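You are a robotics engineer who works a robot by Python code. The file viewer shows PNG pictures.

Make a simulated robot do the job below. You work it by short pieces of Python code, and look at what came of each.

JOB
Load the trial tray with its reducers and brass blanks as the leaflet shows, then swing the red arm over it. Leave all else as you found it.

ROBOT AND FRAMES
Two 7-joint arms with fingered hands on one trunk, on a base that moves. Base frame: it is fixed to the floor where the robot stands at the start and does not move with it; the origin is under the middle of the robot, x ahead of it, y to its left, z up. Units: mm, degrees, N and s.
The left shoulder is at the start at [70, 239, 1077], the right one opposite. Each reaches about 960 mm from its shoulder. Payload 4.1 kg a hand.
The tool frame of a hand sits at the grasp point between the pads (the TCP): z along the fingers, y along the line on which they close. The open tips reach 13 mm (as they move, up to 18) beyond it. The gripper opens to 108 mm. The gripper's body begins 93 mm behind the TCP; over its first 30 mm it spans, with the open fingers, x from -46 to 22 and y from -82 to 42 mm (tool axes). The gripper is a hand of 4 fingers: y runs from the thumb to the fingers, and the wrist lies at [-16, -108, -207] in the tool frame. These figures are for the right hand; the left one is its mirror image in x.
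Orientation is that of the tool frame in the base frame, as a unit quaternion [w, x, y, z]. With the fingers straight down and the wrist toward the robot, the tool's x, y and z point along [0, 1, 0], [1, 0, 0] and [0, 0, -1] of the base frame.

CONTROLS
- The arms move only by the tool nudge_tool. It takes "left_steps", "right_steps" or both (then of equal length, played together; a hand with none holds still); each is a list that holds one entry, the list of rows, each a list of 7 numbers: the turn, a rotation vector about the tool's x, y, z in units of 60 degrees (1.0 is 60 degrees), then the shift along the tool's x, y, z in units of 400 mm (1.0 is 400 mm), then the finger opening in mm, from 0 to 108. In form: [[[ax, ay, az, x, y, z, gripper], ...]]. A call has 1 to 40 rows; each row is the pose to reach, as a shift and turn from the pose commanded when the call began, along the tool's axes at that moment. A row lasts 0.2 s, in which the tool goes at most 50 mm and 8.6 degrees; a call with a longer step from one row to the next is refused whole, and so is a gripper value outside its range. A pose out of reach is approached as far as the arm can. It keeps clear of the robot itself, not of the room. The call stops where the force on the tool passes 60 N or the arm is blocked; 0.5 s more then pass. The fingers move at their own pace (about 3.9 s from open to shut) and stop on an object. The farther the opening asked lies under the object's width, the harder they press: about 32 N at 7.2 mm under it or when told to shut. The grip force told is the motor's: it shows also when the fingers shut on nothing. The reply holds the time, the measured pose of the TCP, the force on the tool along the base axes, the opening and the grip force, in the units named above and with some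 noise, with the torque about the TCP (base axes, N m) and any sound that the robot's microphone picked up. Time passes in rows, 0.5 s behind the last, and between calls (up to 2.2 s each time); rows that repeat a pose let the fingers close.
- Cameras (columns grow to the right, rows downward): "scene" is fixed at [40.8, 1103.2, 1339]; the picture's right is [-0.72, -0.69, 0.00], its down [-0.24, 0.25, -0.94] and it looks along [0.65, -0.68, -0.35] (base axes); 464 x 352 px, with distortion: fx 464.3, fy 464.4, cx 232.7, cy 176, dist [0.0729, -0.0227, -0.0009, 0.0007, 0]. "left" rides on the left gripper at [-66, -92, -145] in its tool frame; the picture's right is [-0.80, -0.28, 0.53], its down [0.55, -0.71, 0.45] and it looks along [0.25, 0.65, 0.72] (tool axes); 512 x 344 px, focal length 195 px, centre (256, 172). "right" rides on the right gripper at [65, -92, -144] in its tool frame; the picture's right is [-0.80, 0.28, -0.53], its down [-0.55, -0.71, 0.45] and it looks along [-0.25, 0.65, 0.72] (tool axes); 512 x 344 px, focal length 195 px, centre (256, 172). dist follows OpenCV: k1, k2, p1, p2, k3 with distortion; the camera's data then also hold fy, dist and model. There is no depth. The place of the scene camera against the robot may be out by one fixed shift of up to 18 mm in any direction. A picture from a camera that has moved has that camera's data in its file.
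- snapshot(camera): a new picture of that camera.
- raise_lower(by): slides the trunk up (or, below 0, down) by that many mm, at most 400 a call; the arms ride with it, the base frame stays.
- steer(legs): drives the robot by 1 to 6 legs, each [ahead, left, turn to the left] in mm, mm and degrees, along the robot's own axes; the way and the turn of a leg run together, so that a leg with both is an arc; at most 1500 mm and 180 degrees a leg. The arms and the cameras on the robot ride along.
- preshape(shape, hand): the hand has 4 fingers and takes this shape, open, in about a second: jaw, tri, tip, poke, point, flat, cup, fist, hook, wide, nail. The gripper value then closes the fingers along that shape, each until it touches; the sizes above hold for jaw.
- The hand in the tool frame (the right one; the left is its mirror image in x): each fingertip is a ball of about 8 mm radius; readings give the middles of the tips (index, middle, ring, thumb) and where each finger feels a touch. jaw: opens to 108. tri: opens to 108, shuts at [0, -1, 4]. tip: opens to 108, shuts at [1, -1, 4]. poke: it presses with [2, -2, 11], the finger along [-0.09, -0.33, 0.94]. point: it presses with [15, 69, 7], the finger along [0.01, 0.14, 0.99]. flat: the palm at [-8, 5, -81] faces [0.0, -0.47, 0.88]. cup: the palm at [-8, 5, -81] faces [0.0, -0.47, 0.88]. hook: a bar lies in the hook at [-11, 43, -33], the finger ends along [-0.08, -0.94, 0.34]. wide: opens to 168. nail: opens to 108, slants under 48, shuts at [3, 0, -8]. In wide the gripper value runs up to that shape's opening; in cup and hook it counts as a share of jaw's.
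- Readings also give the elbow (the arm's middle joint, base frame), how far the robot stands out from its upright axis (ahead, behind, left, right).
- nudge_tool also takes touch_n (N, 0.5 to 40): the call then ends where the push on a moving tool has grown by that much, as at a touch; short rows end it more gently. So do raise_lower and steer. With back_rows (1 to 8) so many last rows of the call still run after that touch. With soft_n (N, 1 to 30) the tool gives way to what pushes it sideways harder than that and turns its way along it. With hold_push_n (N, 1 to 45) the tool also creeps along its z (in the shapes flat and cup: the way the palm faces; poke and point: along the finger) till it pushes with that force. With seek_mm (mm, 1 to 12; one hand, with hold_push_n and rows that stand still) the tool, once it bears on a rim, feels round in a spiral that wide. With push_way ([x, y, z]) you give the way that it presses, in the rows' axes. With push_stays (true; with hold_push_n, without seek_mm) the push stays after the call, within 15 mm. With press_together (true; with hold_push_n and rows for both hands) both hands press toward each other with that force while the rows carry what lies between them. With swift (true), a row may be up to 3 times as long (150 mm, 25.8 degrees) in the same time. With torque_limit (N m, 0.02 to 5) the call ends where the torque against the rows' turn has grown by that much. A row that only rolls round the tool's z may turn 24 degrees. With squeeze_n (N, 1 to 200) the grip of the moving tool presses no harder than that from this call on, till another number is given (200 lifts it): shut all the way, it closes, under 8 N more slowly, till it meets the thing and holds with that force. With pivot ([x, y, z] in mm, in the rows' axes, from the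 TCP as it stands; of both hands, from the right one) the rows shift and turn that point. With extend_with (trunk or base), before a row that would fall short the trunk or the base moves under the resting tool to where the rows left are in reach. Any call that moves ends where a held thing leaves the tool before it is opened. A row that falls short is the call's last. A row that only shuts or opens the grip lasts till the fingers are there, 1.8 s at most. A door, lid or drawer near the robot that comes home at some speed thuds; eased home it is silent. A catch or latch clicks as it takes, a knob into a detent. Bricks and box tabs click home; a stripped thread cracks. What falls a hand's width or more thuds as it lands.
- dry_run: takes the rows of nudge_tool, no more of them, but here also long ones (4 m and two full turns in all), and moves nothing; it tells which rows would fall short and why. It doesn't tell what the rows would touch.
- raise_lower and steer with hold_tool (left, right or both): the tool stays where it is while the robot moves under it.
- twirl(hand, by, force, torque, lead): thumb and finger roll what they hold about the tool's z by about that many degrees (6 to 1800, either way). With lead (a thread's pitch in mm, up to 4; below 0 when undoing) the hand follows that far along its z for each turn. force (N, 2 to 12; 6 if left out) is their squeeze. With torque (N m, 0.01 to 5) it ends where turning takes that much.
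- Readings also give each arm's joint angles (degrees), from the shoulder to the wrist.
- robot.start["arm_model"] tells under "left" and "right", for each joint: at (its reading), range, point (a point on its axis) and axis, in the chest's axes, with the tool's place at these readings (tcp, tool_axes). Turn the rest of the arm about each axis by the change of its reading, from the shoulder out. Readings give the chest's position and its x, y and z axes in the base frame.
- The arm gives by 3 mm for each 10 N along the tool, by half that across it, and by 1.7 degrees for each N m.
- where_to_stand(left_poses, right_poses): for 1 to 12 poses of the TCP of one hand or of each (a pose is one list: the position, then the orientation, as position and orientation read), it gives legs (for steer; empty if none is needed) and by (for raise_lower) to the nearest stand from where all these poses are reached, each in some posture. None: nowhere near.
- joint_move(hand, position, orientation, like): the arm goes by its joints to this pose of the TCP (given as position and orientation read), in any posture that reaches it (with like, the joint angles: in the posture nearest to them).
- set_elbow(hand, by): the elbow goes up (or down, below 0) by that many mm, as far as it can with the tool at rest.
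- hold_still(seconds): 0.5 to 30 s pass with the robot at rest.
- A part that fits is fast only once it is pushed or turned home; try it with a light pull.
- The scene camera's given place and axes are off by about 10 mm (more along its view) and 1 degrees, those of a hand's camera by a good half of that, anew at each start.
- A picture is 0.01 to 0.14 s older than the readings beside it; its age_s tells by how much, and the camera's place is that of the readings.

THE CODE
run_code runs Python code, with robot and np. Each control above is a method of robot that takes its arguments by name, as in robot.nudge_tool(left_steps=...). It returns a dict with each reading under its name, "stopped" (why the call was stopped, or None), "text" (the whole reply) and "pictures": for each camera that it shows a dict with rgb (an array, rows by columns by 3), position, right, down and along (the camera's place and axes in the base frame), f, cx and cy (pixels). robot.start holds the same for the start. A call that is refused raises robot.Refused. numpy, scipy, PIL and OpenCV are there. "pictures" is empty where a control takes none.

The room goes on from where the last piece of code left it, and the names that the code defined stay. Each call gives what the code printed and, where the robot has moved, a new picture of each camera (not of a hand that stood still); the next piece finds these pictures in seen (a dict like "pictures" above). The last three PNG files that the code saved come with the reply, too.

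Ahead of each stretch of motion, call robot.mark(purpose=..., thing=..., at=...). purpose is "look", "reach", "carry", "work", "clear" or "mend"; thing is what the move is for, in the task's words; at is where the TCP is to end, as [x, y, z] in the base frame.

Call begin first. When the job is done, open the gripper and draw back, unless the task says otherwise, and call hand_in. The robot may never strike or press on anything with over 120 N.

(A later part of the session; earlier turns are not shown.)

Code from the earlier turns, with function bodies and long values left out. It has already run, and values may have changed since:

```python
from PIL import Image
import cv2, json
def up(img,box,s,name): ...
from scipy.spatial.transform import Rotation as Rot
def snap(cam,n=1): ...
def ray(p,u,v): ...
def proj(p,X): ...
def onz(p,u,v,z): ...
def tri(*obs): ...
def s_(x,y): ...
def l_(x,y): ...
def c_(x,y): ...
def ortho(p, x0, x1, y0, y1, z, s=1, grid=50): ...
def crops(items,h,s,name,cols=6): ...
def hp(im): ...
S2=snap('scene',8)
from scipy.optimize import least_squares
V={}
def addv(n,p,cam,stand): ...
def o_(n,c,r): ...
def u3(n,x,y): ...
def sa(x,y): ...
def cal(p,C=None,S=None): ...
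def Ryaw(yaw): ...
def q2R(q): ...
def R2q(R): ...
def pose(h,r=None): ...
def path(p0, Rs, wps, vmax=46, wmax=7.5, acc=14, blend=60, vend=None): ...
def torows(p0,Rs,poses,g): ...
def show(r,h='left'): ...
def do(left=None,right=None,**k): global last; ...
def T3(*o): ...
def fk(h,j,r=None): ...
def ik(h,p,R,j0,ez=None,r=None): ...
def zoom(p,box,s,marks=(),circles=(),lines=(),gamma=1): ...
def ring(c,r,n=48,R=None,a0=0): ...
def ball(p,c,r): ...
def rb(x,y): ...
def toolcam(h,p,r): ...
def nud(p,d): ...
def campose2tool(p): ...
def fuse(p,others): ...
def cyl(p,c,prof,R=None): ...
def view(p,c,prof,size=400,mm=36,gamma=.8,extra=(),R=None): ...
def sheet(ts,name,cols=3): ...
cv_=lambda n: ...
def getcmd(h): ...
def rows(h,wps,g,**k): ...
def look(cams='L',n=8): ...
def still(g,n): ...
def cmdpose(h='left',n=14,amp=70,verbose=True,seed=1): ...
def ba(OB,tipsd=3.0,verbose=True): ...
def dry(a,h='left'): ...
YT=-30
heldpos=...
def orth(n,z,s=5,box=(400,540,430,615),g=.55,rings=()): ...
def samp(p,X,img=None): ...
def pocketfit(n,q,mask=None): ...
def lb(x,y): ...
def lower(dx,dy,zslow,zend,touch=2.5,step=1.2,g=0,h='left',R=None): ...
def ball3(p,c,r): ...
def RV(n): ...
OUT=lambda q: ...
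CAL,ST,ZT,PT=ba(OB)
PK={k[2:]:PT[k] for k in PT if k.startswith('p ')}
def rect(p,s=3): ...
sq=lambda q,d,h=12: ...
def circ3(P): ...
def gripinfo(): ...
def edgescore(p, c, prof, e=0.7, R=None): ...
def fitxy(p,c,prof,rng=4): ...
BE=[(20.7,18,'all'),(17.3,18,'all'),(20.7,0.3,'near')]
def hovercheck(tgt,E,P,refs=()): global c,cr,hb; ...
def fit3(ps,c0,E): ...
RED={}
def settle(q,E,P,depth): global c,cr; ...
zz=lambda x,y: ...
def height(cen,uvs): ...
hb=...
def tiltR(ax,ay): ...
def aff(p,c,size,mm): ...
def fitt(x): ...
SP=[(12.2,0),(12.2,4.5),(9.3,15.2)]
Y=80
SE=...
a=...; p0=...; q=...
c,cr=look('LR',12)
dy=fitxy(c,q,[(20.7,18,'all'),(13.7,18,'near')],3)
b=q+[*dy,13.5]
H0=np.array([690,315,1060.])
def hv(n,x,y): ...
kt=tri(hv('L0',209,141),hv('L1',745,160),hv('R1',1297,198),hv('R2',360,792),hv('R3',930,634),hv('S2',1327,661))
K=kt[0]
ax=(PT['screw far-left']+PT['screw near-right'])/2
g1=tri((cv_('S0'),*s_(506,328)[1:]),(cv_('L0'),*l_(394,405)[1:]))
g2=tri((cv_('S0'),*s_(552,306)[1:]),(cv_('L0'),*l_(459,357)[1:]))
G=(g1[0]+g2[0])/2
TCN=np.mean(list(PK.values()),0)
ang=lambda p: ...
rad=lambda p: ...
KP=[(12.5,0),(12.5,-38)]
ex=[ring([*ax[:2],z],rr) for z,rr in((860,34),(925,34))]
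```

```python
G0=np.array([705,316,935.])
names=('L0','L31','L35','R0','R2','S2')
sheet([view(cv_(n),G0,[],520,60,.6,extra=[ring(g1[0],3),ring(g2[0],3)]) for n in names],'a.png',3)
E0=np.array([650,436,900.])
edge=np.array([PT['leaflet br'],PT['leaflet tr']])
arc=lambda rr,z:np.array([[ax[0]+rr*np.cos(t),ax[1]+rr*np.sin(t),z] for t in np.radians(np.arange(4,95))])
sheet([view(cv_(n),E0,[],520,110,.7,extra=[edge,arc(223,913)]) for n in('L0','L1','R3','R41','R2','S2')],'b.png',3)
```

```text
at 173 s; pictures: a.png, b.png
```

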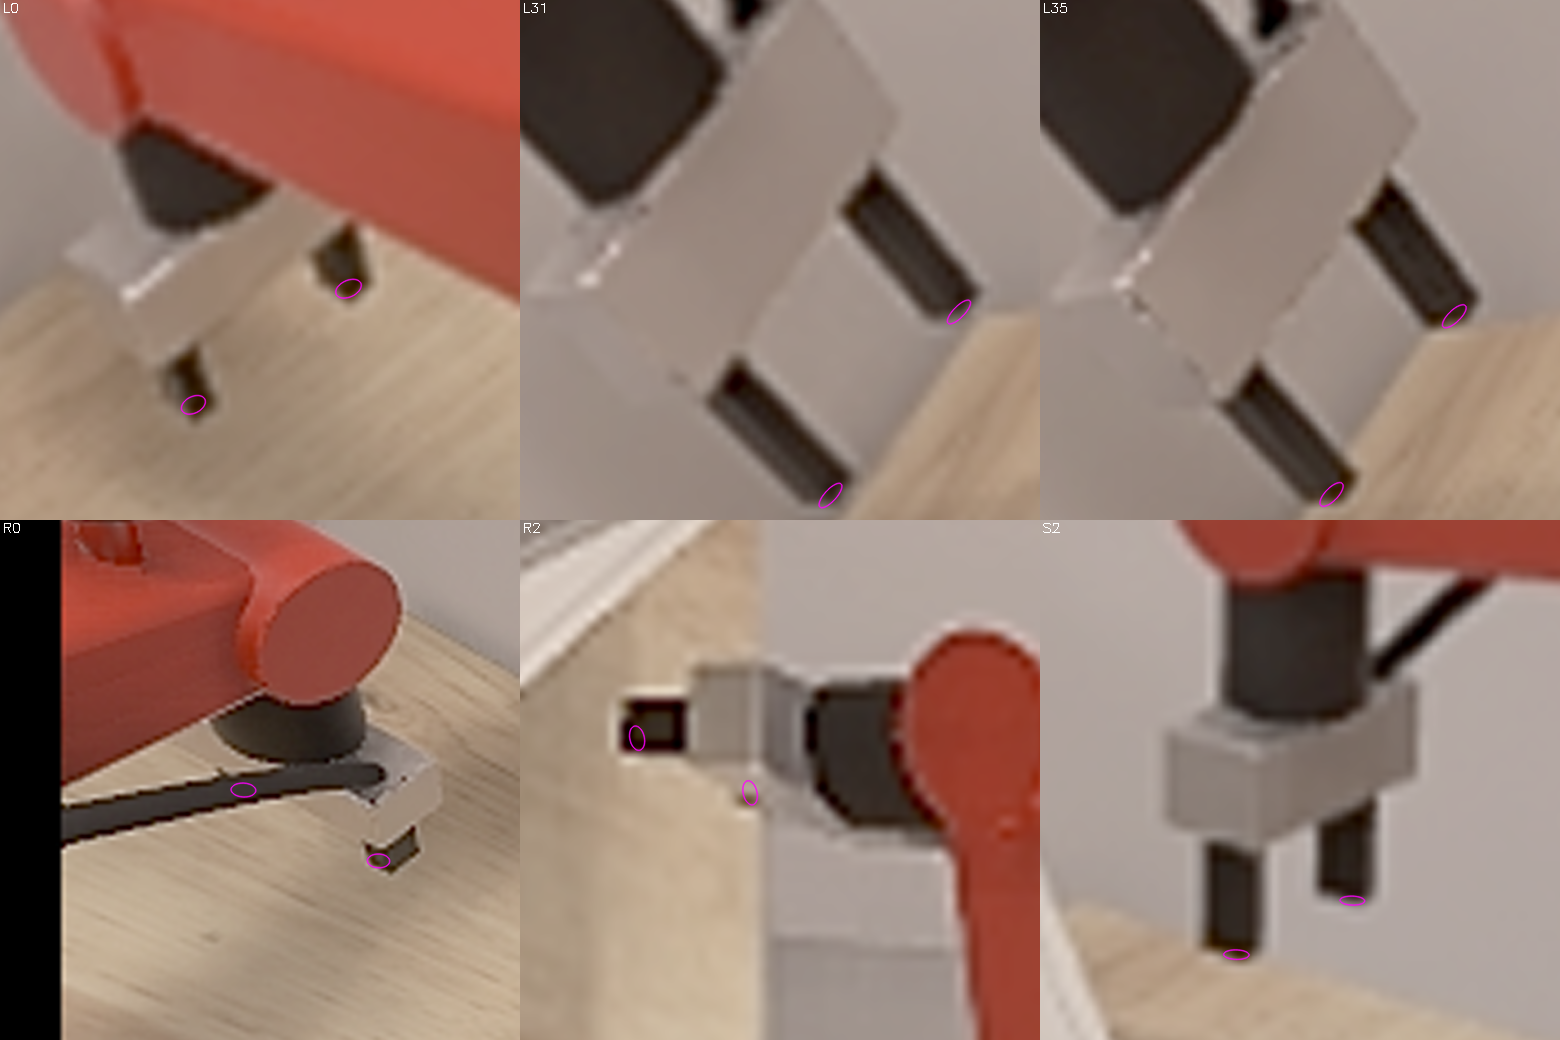

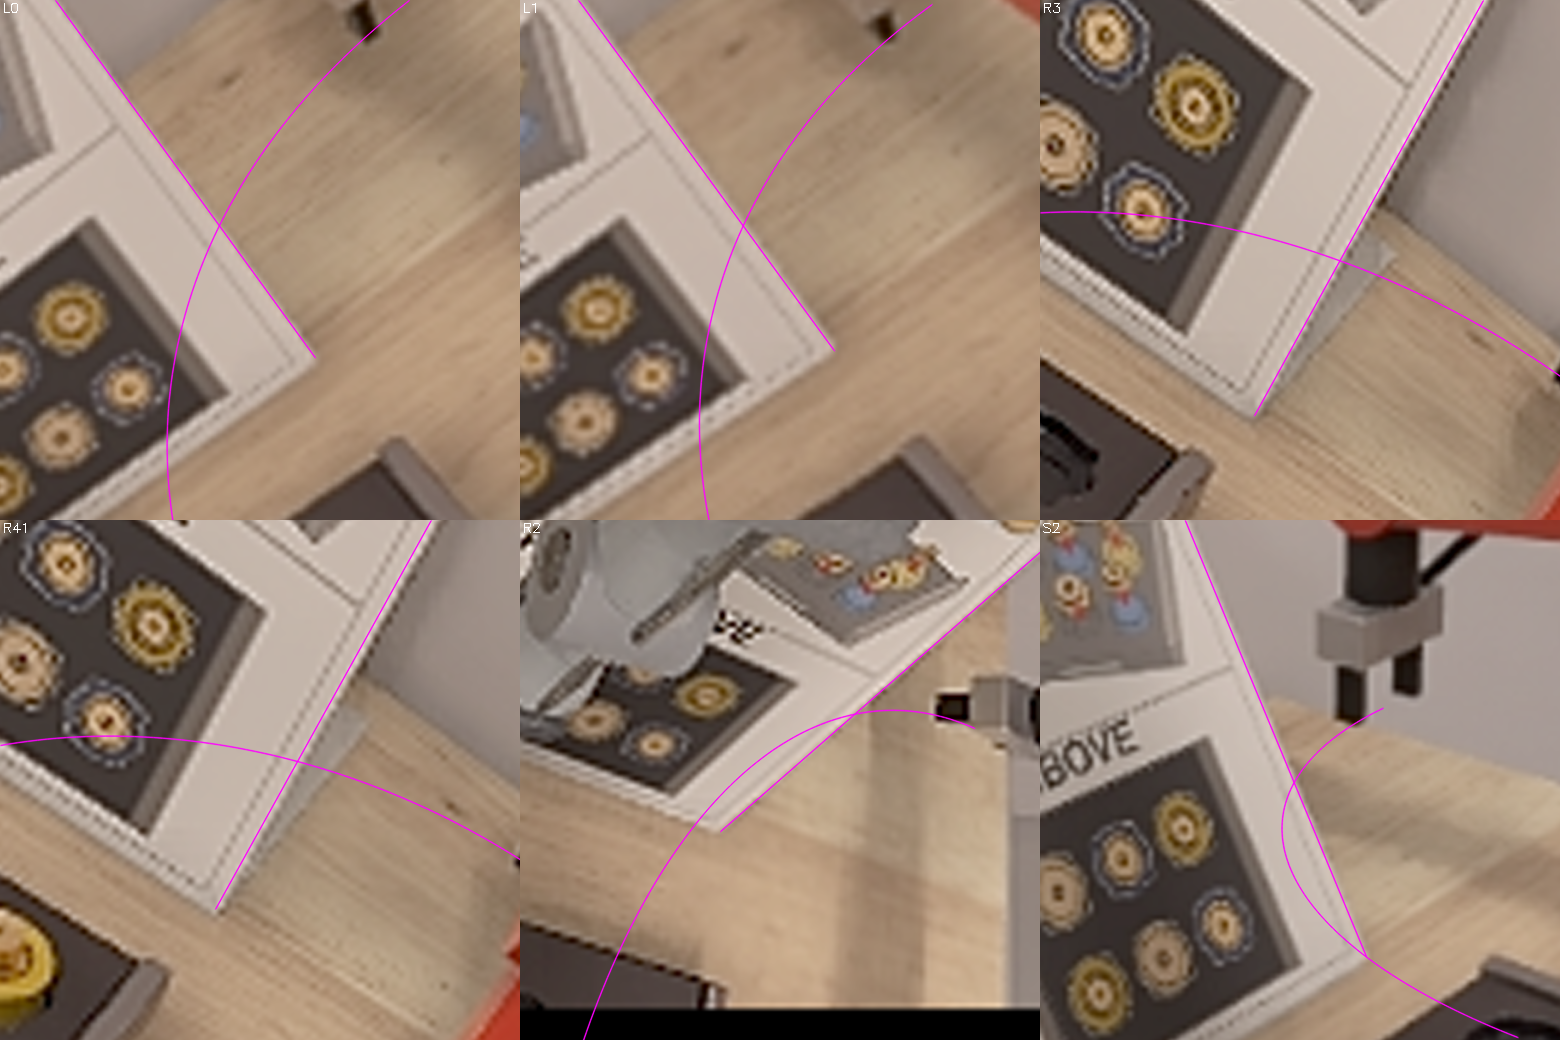

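```python
RK=rad(K);A0=ang(K)
kp=lambda t,z=1093:np.array([ax[0]+RK*np.cos(np.radians(A0+t)),ax[1]+RK*np.sin(np.radians(A0+t)),z])
pr,Rr=getcmd('right')
for y0,y1 in((-90,0),(-75,15),(-60,30),(-45,45),(-45,0),(-20,-20)):
    ps=[([330,260,1200],-5),([520,290,1200],y0/2),(kp(0,1190),y0),(kp(0),y0)]+[(kp(t),y0+(y1-y0)*t/90) for t in range(10,101,10)]+[(kp(90,1180),y1),([330,380,1200],0)]
    print(y0,y1,end=' ');dry(torows(pr,Rr,[(np.array(p),Ryaw(y)) for p,y in ps],60),'right')
```

```text
-90 0 16 every row is in reach
-75 15 16 every row is in reach
-60 30 16 every row is in reach
-45 45 16 right hand would fall short: row 13, 14, 15 (row 13: joint 7 at its end (1 is at the shoulder); short by 6.0 mm and 4.0 degrees; another posture of the arm reaches the last pose; with extend_with the robot looks for a place from which the rows are in reach)
-45 0 16 every row is in reach
-20 -20 16 every row is in reach
at 173 s; pictures: scene
```

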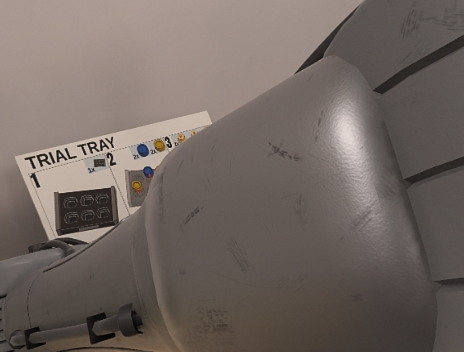

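```python
Y0=-65
robot.mark(purpose="reach",thing="red arm's knob",at=[float(v) for v in kp(0)])
last=robot.preshape(shape='tri',hand='right')
p0,_=getcmd('left')
a=rows('left',[([p0[0],p0[1],975],YT),([430,710,985],YT)],60,blend=35,vmax=22,acc=8)
for x in a[:4]: x[6]=30.
b_=rows('right',[([330,265,1185],-5),(kp(0,1185),Y0),(kp(0),Y0)],56,blend=40,acc=11,vmax=40)
if dry(a) and dry(b_,'right'):
    r=do(a,b_);c,cr,cs=look('LRS')
    t,R=cr['tool'];tp=R.apply(last['right_fingertips'])+t
    sheet([view(cr,K,KP,700,50,.6,extra=[ball3(cr,x,6.3) for x in tp[[0,1,3]]]),view(c,TCN,[],700,95,.7)],'a.png',2);up(c['rgb'],(0,0,512,344),3,'b.png')
```

```text
cmd left 30 [431.56 578.46 896.01] yaw -30.06 [ 0.      0.0004 -1.    ] res 0.18
cmd right 15 [ 299.68  267.73 1110.29] yaw -0.16 [ 0.0008 -0.0028 -1.    ] res 0.18
12 every row is in reach
17 every row is in reach
t 178.0 stop None | p [429.1 709.6 984.4] yaw -29.8 z [-0.002 -0.001 -1.   ] | F [-0.1, -0.2, -0.4] gap 58.4 grip 0.0
   tips [[-10.2, 38.4, 3.8], [8.8, 38.1, 5.2], [27.6, -6.7, -60.2], [3.9, -38.4, 3.3]] j [58.1, 33.8, -78.4, 135.1, 25.8, -88.7, 78.5] elb [374.4, 1110.9, 1136.1] chest z 1285.6
    left joints allow a turn about the tool's z of : [260.0, -80.0]
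    right joints allow a turn about the tool's z of : [70.0, -70.0]
t 178.0 stop None | p [ 682.6  314.2 1093.4] yaw -64.8 z [-0.002 -0.    -1.   ] | F [-0.3, -0.3, -0.5] gap 56.0 grip 0.0
   tips [[8.9, 35.8, 4.1], [-9.5, 35.7, 4.5], [-27.3, -8.1, -59.7], [-4.5, -36.6, 3.1]] j [79.2, 64.7, -72.1, 73.9, -121.4, 90.1, -89.9] elb [328.9, 247.2, 1341.0] chest z 1285.6
    left joints allow a turn about the tool's z of : [260.0, -80.0]
    right joints allow a turn about the tool's z of : [70.0, -70.0]
cmd left 30 [429.81 709.82 984.89] yaw -29.99 [-0.0009  0.0003 -1.    ] res 0.18
L45 cam-derived [429.9 708.9 983.7] fused [429.6 709.4 984.3]
cmd right 30 [ 683.74  314.1  1093.21] yaw -64.93 [ 0.0008  0.0001 -1.    ] res 0.2
R45 cam-derived [ 684.7  314.8 1094.5] fused [ 683.7  314.4 1093.7]
at 178 s; pictures: scene, right, left, a.png, b.png
```

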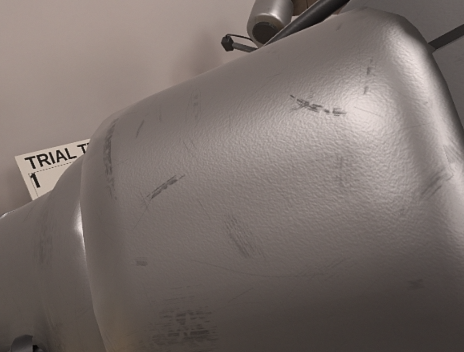

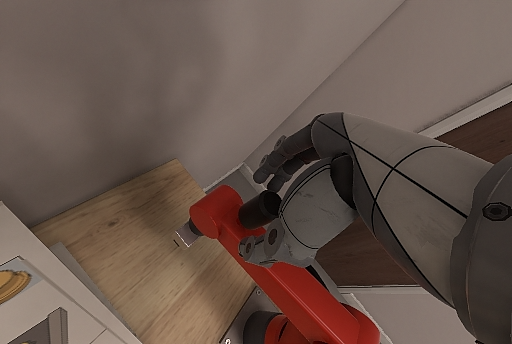

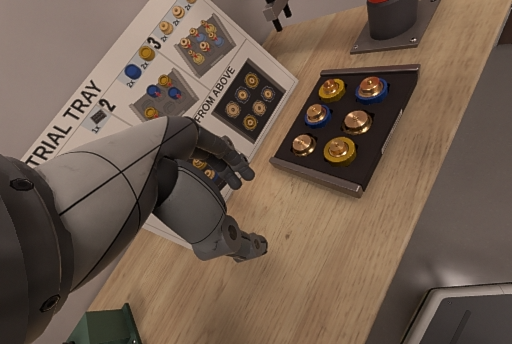

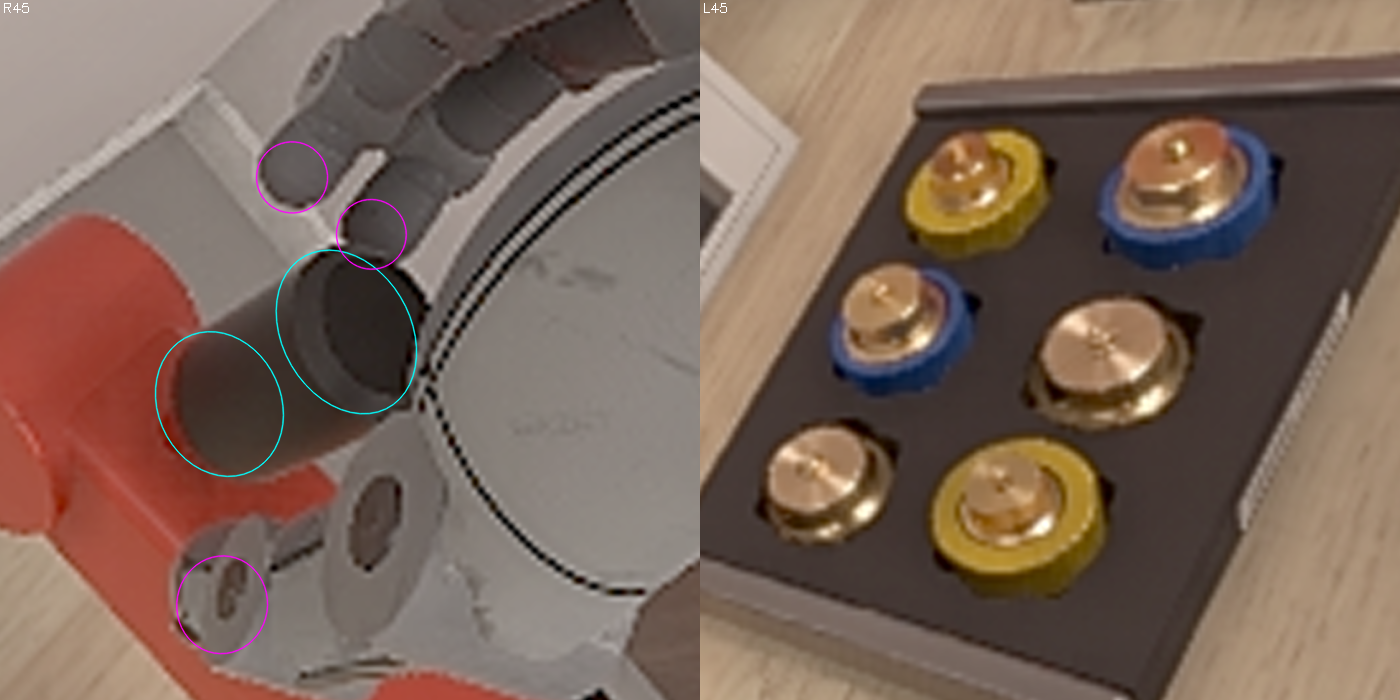

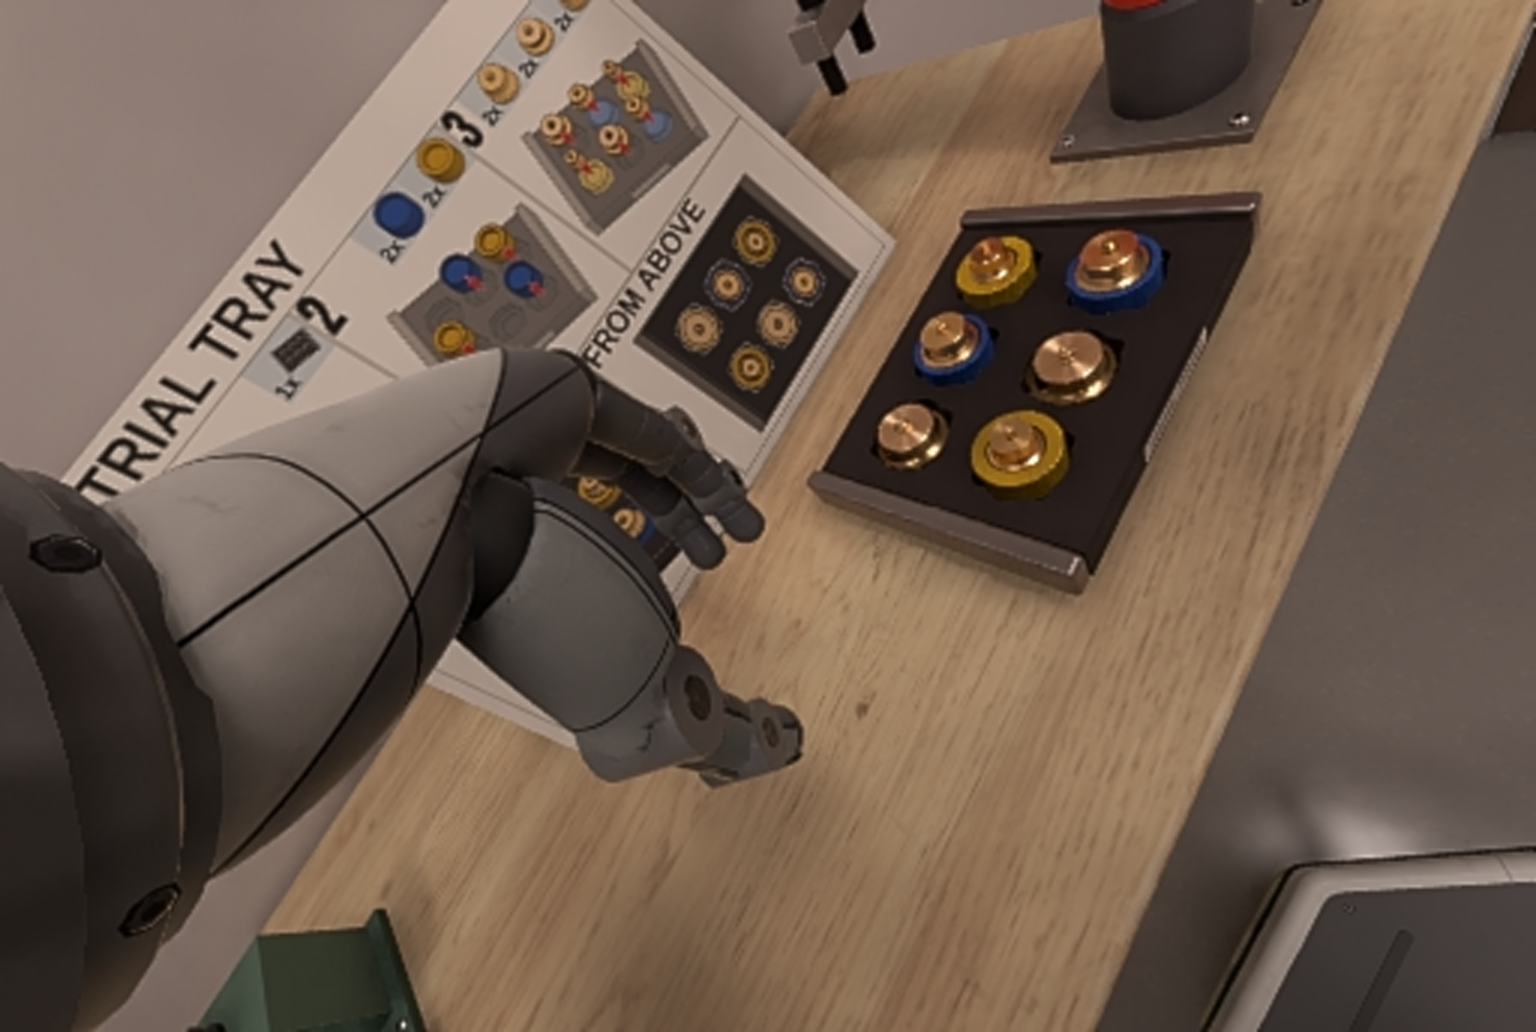

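```python
robot.mark(purpose="work",thing="red arm",at=[float(v) for v in kp(90)])
r=do(right=[[0,0,0,-1.0/400,0,0,0.]]*1+[[0,0,0,-1.0/400,0,0,0.]]*6,squeeze_n=12)
if last['right_finger_gap']>26: r=do(right=still(0,1))
PR0,RR0=getcmd('right')
def arcpose(t):
    Z=Rot.from_euler('z',t,degrees=True);o=np.array([ax[0],ax[1],0]);return o+Z.apply(PR0-o),Z*RR0
def swing(ts,**k):
    p0,Rs=getcmd('right');r=do(right=torows(p0,Rs,[arcpose(t) for t in ts],0),**k)
    p=np.array(r['right_position']);t=np.radians(ang(p));F=np.array(r['right_contact_force'])
    print('angle',(ang(p)-ang(PR0)).round(1),'radius',rad(p).round(1),'F tang',(F@[-np.sin(t),np.cos(t),0]).round(1),'F rad',(F@[np.cos(t),np.sin(t),0]).round(1),'M',r['right_moment']);return r
r=swing([.7,2.2,4.5,7.5,10.5,13.5,16.3,18.5,20],touch_n=12)
c,cr=look('LR')
sheet([view(p,E0+[10,-10,20],[],750,90,.7,extra=[edge]) for p in(c,cr)],'a.png',2)
```

```text
t 179.9 stop None | p [ 683.3  312.8 1093. ] yaw -64.8 z [-0.002 -0.    -1.   ] | F [0.6, -1.4, -0.4] gap 21.0 grip 7.8
   tips [[10.7, 15.6, 5.5], [-9.3, 17.6, 4.1], [-27.3, -8.1, -59.7], [-1.0, -21.6, 3.5]] j [79.2, 64.8, -72.1, 74.0, -121.4, 90.1, -89.9] elb [328.9, 247.2, 1341.0] chest z 1285.6
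    left_mean force : [0.08, 0.08, 0.14]
    right_mean force : [0.22, -0.5, 0.02]
    right_touch : [[6.2, 10.5, 4.1], [-6.4, 12.1, 3.0], None, [-1.5, -15.4, 2.9]]
    right joints allow a turn about the tool's z of : [70.0, -70.0]
cmd right 30 [ 682.54  313.97 1093.31] yaw -64.97 [ 0.0013  0.     -1.    ] res 0.19
t 183.2 stop None | p [ 666.5  381.5 1091.9] yaw -44.8 z [ 0.001 -0.002 -1.   ] | F [1.6, -0.7, -1.0] gap 20.4 grip 12.0
   tips [[9.7, 13.9, 4.8], [-9.9, 17.7, 4.7], [-27.3, -5.3, -71.1], [-0.8, -21.1, 2.6]] j [78.8, 66.9, -71.5, 86.9, -120.8, 83.7, -96.7] elb [315.2, 235.5, 1345.9] chest z 1285.6
    right_touch : [[5.4, 9.9, 4.7], [-7.4, 11.8, 4.3], None, [-1.8, -14.2, 3.4]]
    right joints allow a turn about the tool's z of : [100.0, -50.0]
angle 19.9 radius 201.1 F tang -1.3 F rad 1.2 M [-0.01, -0.02, 0.0]
cmd left 30 [429.81 709.82 984.89] yaw -29.99 [-0.0009  0.0003 -1.    ] res 0.18
L46 cam-derived [430.  708.6 983.6] fused [429.7 709.3 984.3]
cmd right 30 [ 665.35  381.21 1093.21] yaw -44.93 [ 0.0007  0.0008 -1.    ] res 0.17
R46 cam-derived [ 666.9  381.1 1092.7] fused [ 666.3  381.3 1092.6]
at 183 s; pictures: scene, right, a.png
```

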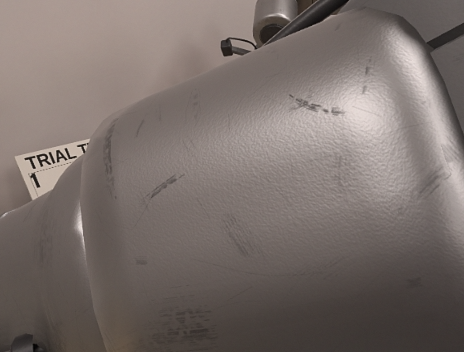

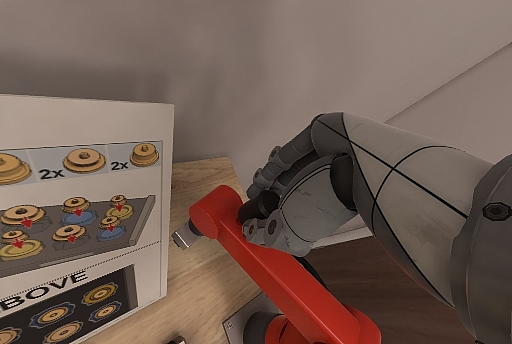

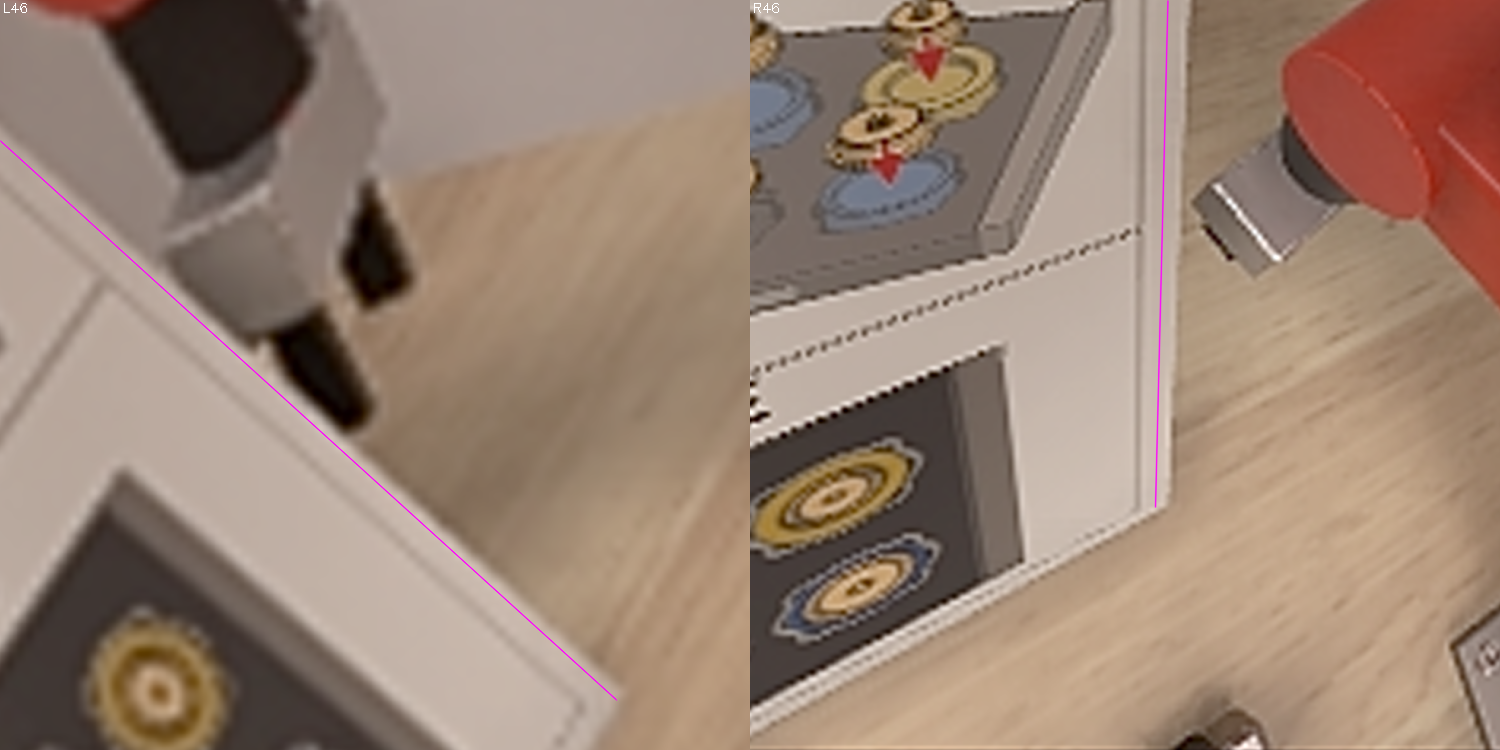

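```python
r=swing(np.arange(20.6,30.1,.6),touch_n=2.5)
c,cr=look('LR')
sheet([view(p,E0+[10,-10,20],[],750,90,.7,extra=[edge]) for p in(c,cr)],'a.png',2)
D=np.abs(V[c['name']]['rgb'].astype(int)-V['L46']['rgb']).max(2);Image.fromarray(cv2.resize(np.clip(D*4,0,255).astype(np.uint8),None,fx=2,fy=2)).save('b.png')
```

```text
t 185.4 stop stopped in row 8 (right hand): the force on the tool changed by as much as was asked; the commanded pose now lies on the row's line, as far along as the tool got | p [ 660.1  395.2 1092.9] yaw -40.8 z [-0.003  0.003 -1.   ] | F [0.7, 1.9, 0.1] gap 19.5 grip 12.1
   tips [[9.9, 13.5, 3.8], [-10.4, 16.6, 4.3], [-27.3, -5.3, -71.1], [-1.3, -22.1, 3.0]] j [78.6, 67.4, -71.3, 89.2, -120.3, 82.5, -98.3] elb [316.1, 237.5, 1342.8] chest z 1285.6
    right_touch : [[5.8, 9.1, 4.3], [-6.6, 11.6, 3.7], None, [-2.2, -15.9, 3.0]]
    right joints allow a turn about the tool's z of : [110.0, -50.0]
    stopped in row 8 (right hand) : the force on the tool changed by as much as was asked; the commanded pose now lies on the row's line, as far along as the tool got
angle 24.2 radius 201.5 F tang 1.3 F rad 1.5 M [0.01, 0.01, 0.0]
cmd left 30 [428.86 709.27 984.11] yaw -29.81 [-0.0018 -0.0022 -1.    ] res 0.17
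L47 cam-derived [429.9 709.2 983.6] fused [429.3 709.5 984. ]
cmd right 30 [ 660.17  393.34 1092.96] yaw -40.79 [ 0.0009  0.0003 -1.    ] res 0.2
R47 cam-derived [ 659.8  394.6 1091.6] fused [ 660.   394.4 1092.5]
at 185 s; pictures: scene, right, a.png, b.png
```

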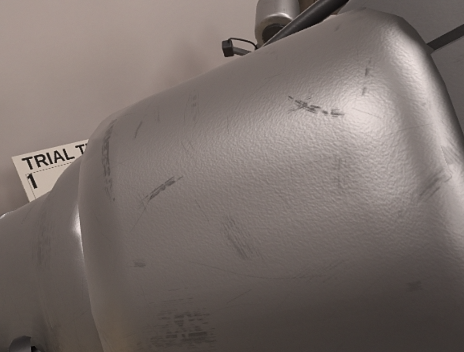

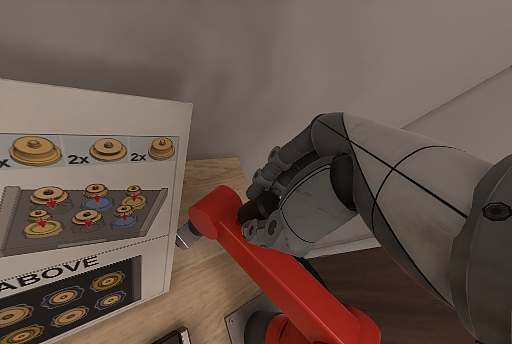

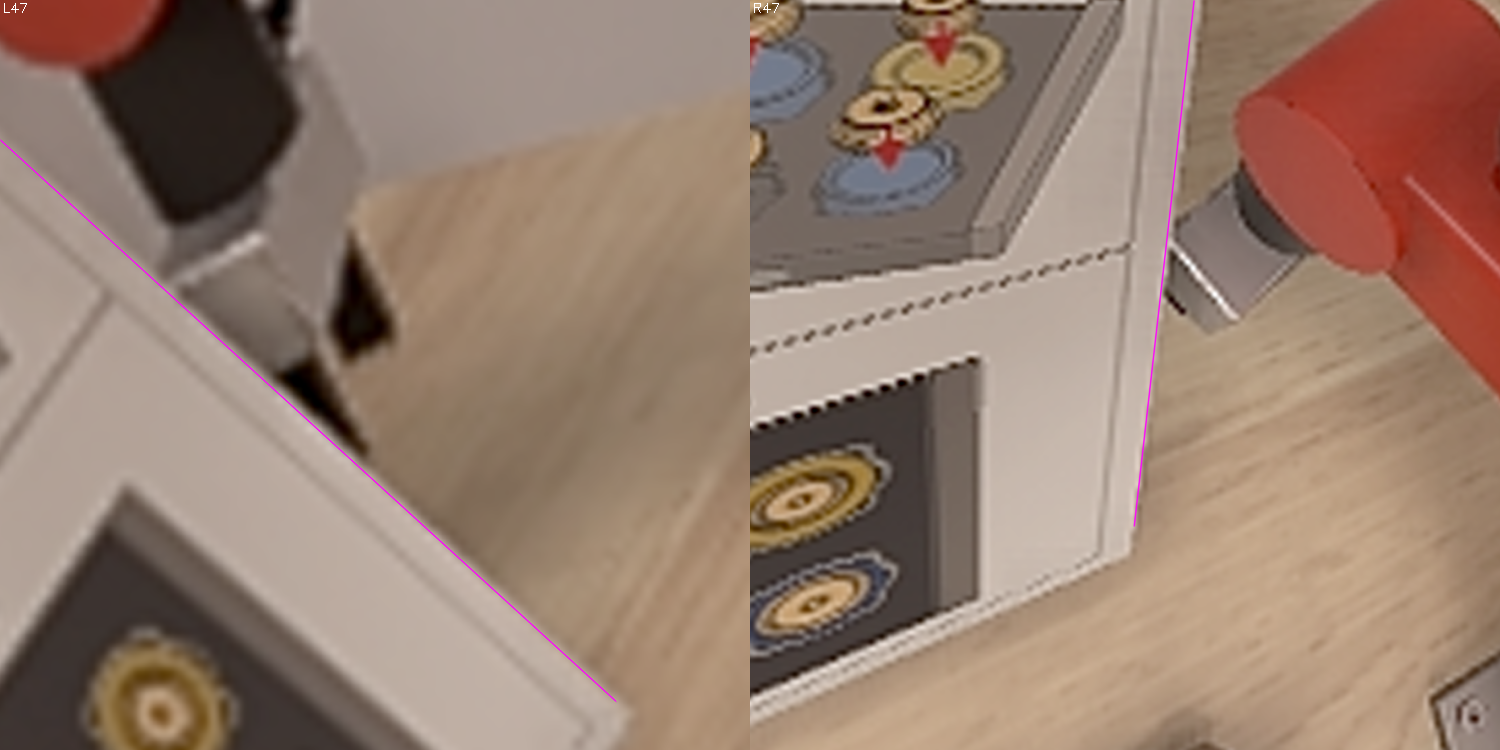

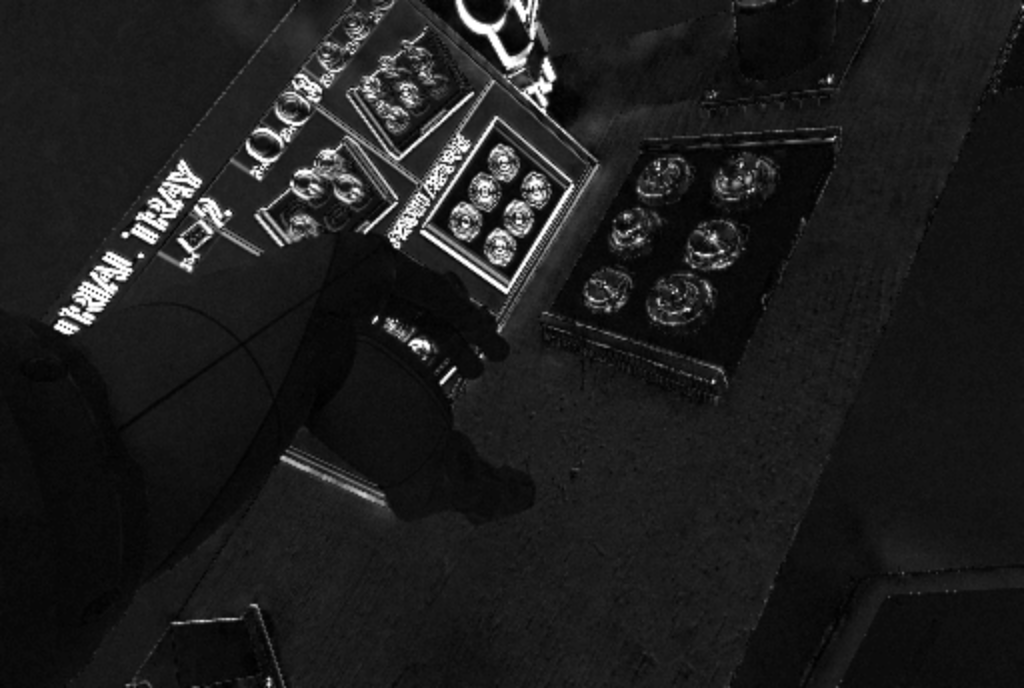

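```python
LC=np.array([PT['leaflet '+k] for k in('bl','br','tl','tr')]);cen=LC.mean(0)
eu=((LC[0]-LC[1])+(LC[2]-LC[3]));eu[2]=0;eu/=np.linalg.norm(eu)      # along the bench, to the left
ev=((LC[2]-LC[0])+(LC[3]-LC[1]));ev-=eu*(ev@eu);ev/=np.linalg.norm(ev) # up the sheet
en=np.cross(ev,eu);print(eu,ev,en,(LC-cen)@en)
uu,vv=np.meshgrid(np.linspace(.02,.45,70),np.linspace(.05,.85,90));PS=(LC[1]+uu[...,None]*(LC[0]-LC[1])+vv[...,None]*(LC[3]-LC[1])).reshape(-1,3)
mv=lambda P,x:Rot.from_euler('z',x[2],degrees=True).apply(P-cen)+cen+[x[0],x[1],0]
def leafmove(pa,pb,x0=(0,0,0),P=PS):
    x=np.array(x0,float)
    for sg in(3,1.5,.8):
        ga=cv2.GaussianBlur(pa['rgb'].astype(float).mean(2),(0,0),sg);gb=cv2.GaussianBlur(pb['rgb'].astype(float).mean(2),(0,0),sg)
        nz=lambda a:(a-a.mean())/a.std();t=nz(samp(pa,P,ga))
        s=least_squares(lambda x:nz(samp(pb,mv(P,x),gb))-t,x+1e-3,x_scale=[1,1,.3],diff_step=None);x=s.x
    return x,s.fun.std()
p47=cv_('L46');p47['rgb']=V['L47']['rgb']
XL,e=leafmove(cv_('L46'),p47);print(XL,e,(mv(LC,XL)-LC).round(1))
print('scene tl',proj(cv_('S2'),LC[2]),proj(cv_('S2'),mv(LC,XL)[2]))
al=np.radians(30)
Pg0=(LC[0]*.4+LC[2]*.6)-eu*18-en*2.0
tz=-eu*np.cos(al)-ev*np.sin(al);ty=-en;Rg0=Rot.from_matrix(np.stack([np.cross(ty,tz),ty,tz],1))
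Pg=mv(Pg0,XL);Rg=Rot.from_euler('z',XL[2],degrees=True)*Rg0;print(Pg0,Pg)
p0,Rs=getcmd('left');Rm=Rs*Rot.from_rotvec((Rs.inv()*Rg).as_rotvec()*.75)
pre=Pg-Rg.apply([0,0,85])
a=rows('left',[([545,915,1045],Rm),(pre,Rg),(Pg-Rg.apply([0,0,48]),Rg)],40,blend=35,acc=11,vmax=40);print(pre);dry(a)
dry(torows(p0,Rs,[(np.array([545,915,1045]),Rm),(pre,Rg),(Pg,Rg),(Pg0+eu*60,Rg0),(Pg0,Rg0),(pre,Rg0)],20))
sheet([view(cv_(n),LC[0]*.5+LC[2]*.5+[30,-20,-30],[],520,150,.7) for n in('S2','L2','L12')]+[view(cv_('L41'),np.array([660,1440,920.]),[],520,90,.7)],'a.png',2)
```

```text
[-0.0683413  0.997662   0.       ] [0.49915385 0.03419277 0.86583849] [-0.86381416 -0.05917253  0.50032361] [-0.62840373  0.62840373 -0.6891892   0.6891892 ]
[-2.9373901   4.27818521 -0.92357174] 0.03642273351082882 [[ 0.3  5.7  0. ]
 [-6.4  5.3  0. ]
 [ 0.5  3.3  0. ]
 [-6.2  2.9  0. ]]
scene tl [[ 14.47178366 156.41417569]] [[ 12.05404348 156.82115125]]
[ 676.98188185  837.21663819 1008.94586126] [ 677.12471925  841.41022506 1008.94586126]
[ 694.51308419  916.03288902 1045.74399692]
16 every row is in reach
6 every row is in reach
at 185 s; pictures: scene, a.png
```

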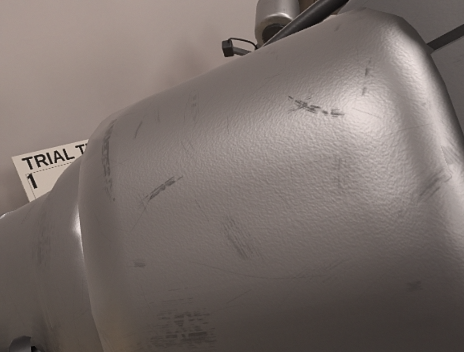

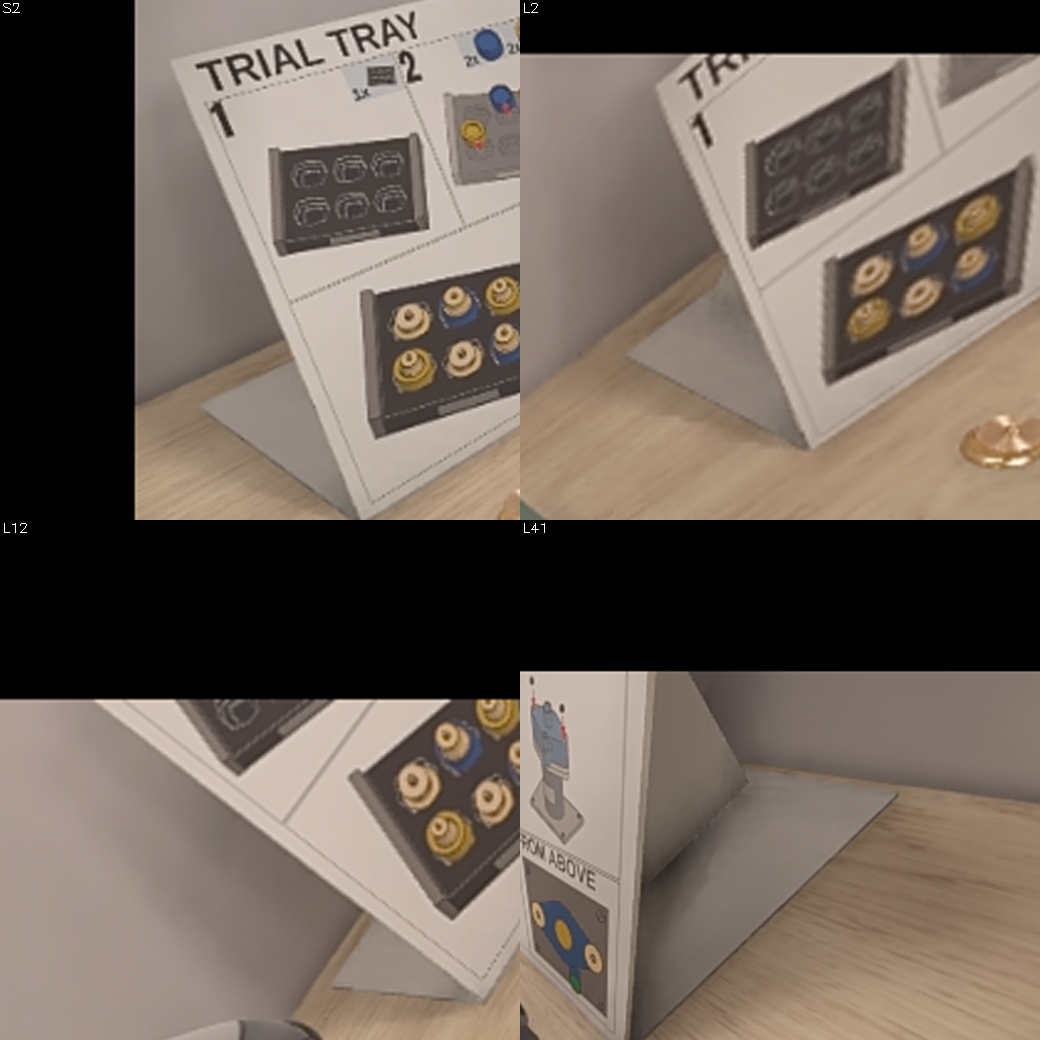

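```python
robot.mark(purpose="reach",thing="leaflet, which stands in the red arm's way",at=[float(v) for v in Pg])
r=do(a);c,=look('L')
LCn=mv(LC,XL);t,R=c['tool'];tp=R.apply(last['left_fingertips'])+t
print('tips off the face',((tp-LCn.mean(0))@en).round(1))
tg=Rg.apply(last['left_fingertips'])+Pg
Image.fromarray(zoom(c,(0,0,512,344),3,marks=proj(c,[Pg]),lines=[proj(c,np.linspace(LCn[0],LCn[2],10))]+[ball(c,x,6.3) for x in tg[[0,1,3]]],gamma=.8)).save('a.png')
```

```text
t 189.9 stop None | p [ 687.7  883.9 1029.2] yaw 2.9 z [-0.206 -0.879 -0.431] | F [0.5, 0.0, 0.6] gap 39.5 grip 0.1
   tips [[-9.6, 26.7, 3.0], [8.9, 27.7, 5.5], [27.5, -7.9, -60.4], [2.5, -28.4, 3.1]] j [49.8, 51.2, -45.7, 91.7, 89.8, -49.1, 74.0] elb [313.4, 1224.9, 1163.4] chest z 1285.7
    right_touch : [[6.5, 8.9, 4.4], [-7.4, 11.2, 3.8], None, [-1.9, -16.2, 3.4]]
    left joints allow a turn about the tool's z of : [100.0, -90.0]
cmd left 30 [ 687.47  883.03 1029.73] yaw 2.92 [-0.2055 -0.8781 -0.432 ] res 0.18
L48 cam-derived [ 685.8  884.2 1029.8] fused [ 687.   883.7 1029.6]
tips off the face [-32.6 -33.7   0.9  22.4]
at 190 s; pictures: scene, left, a.png
```

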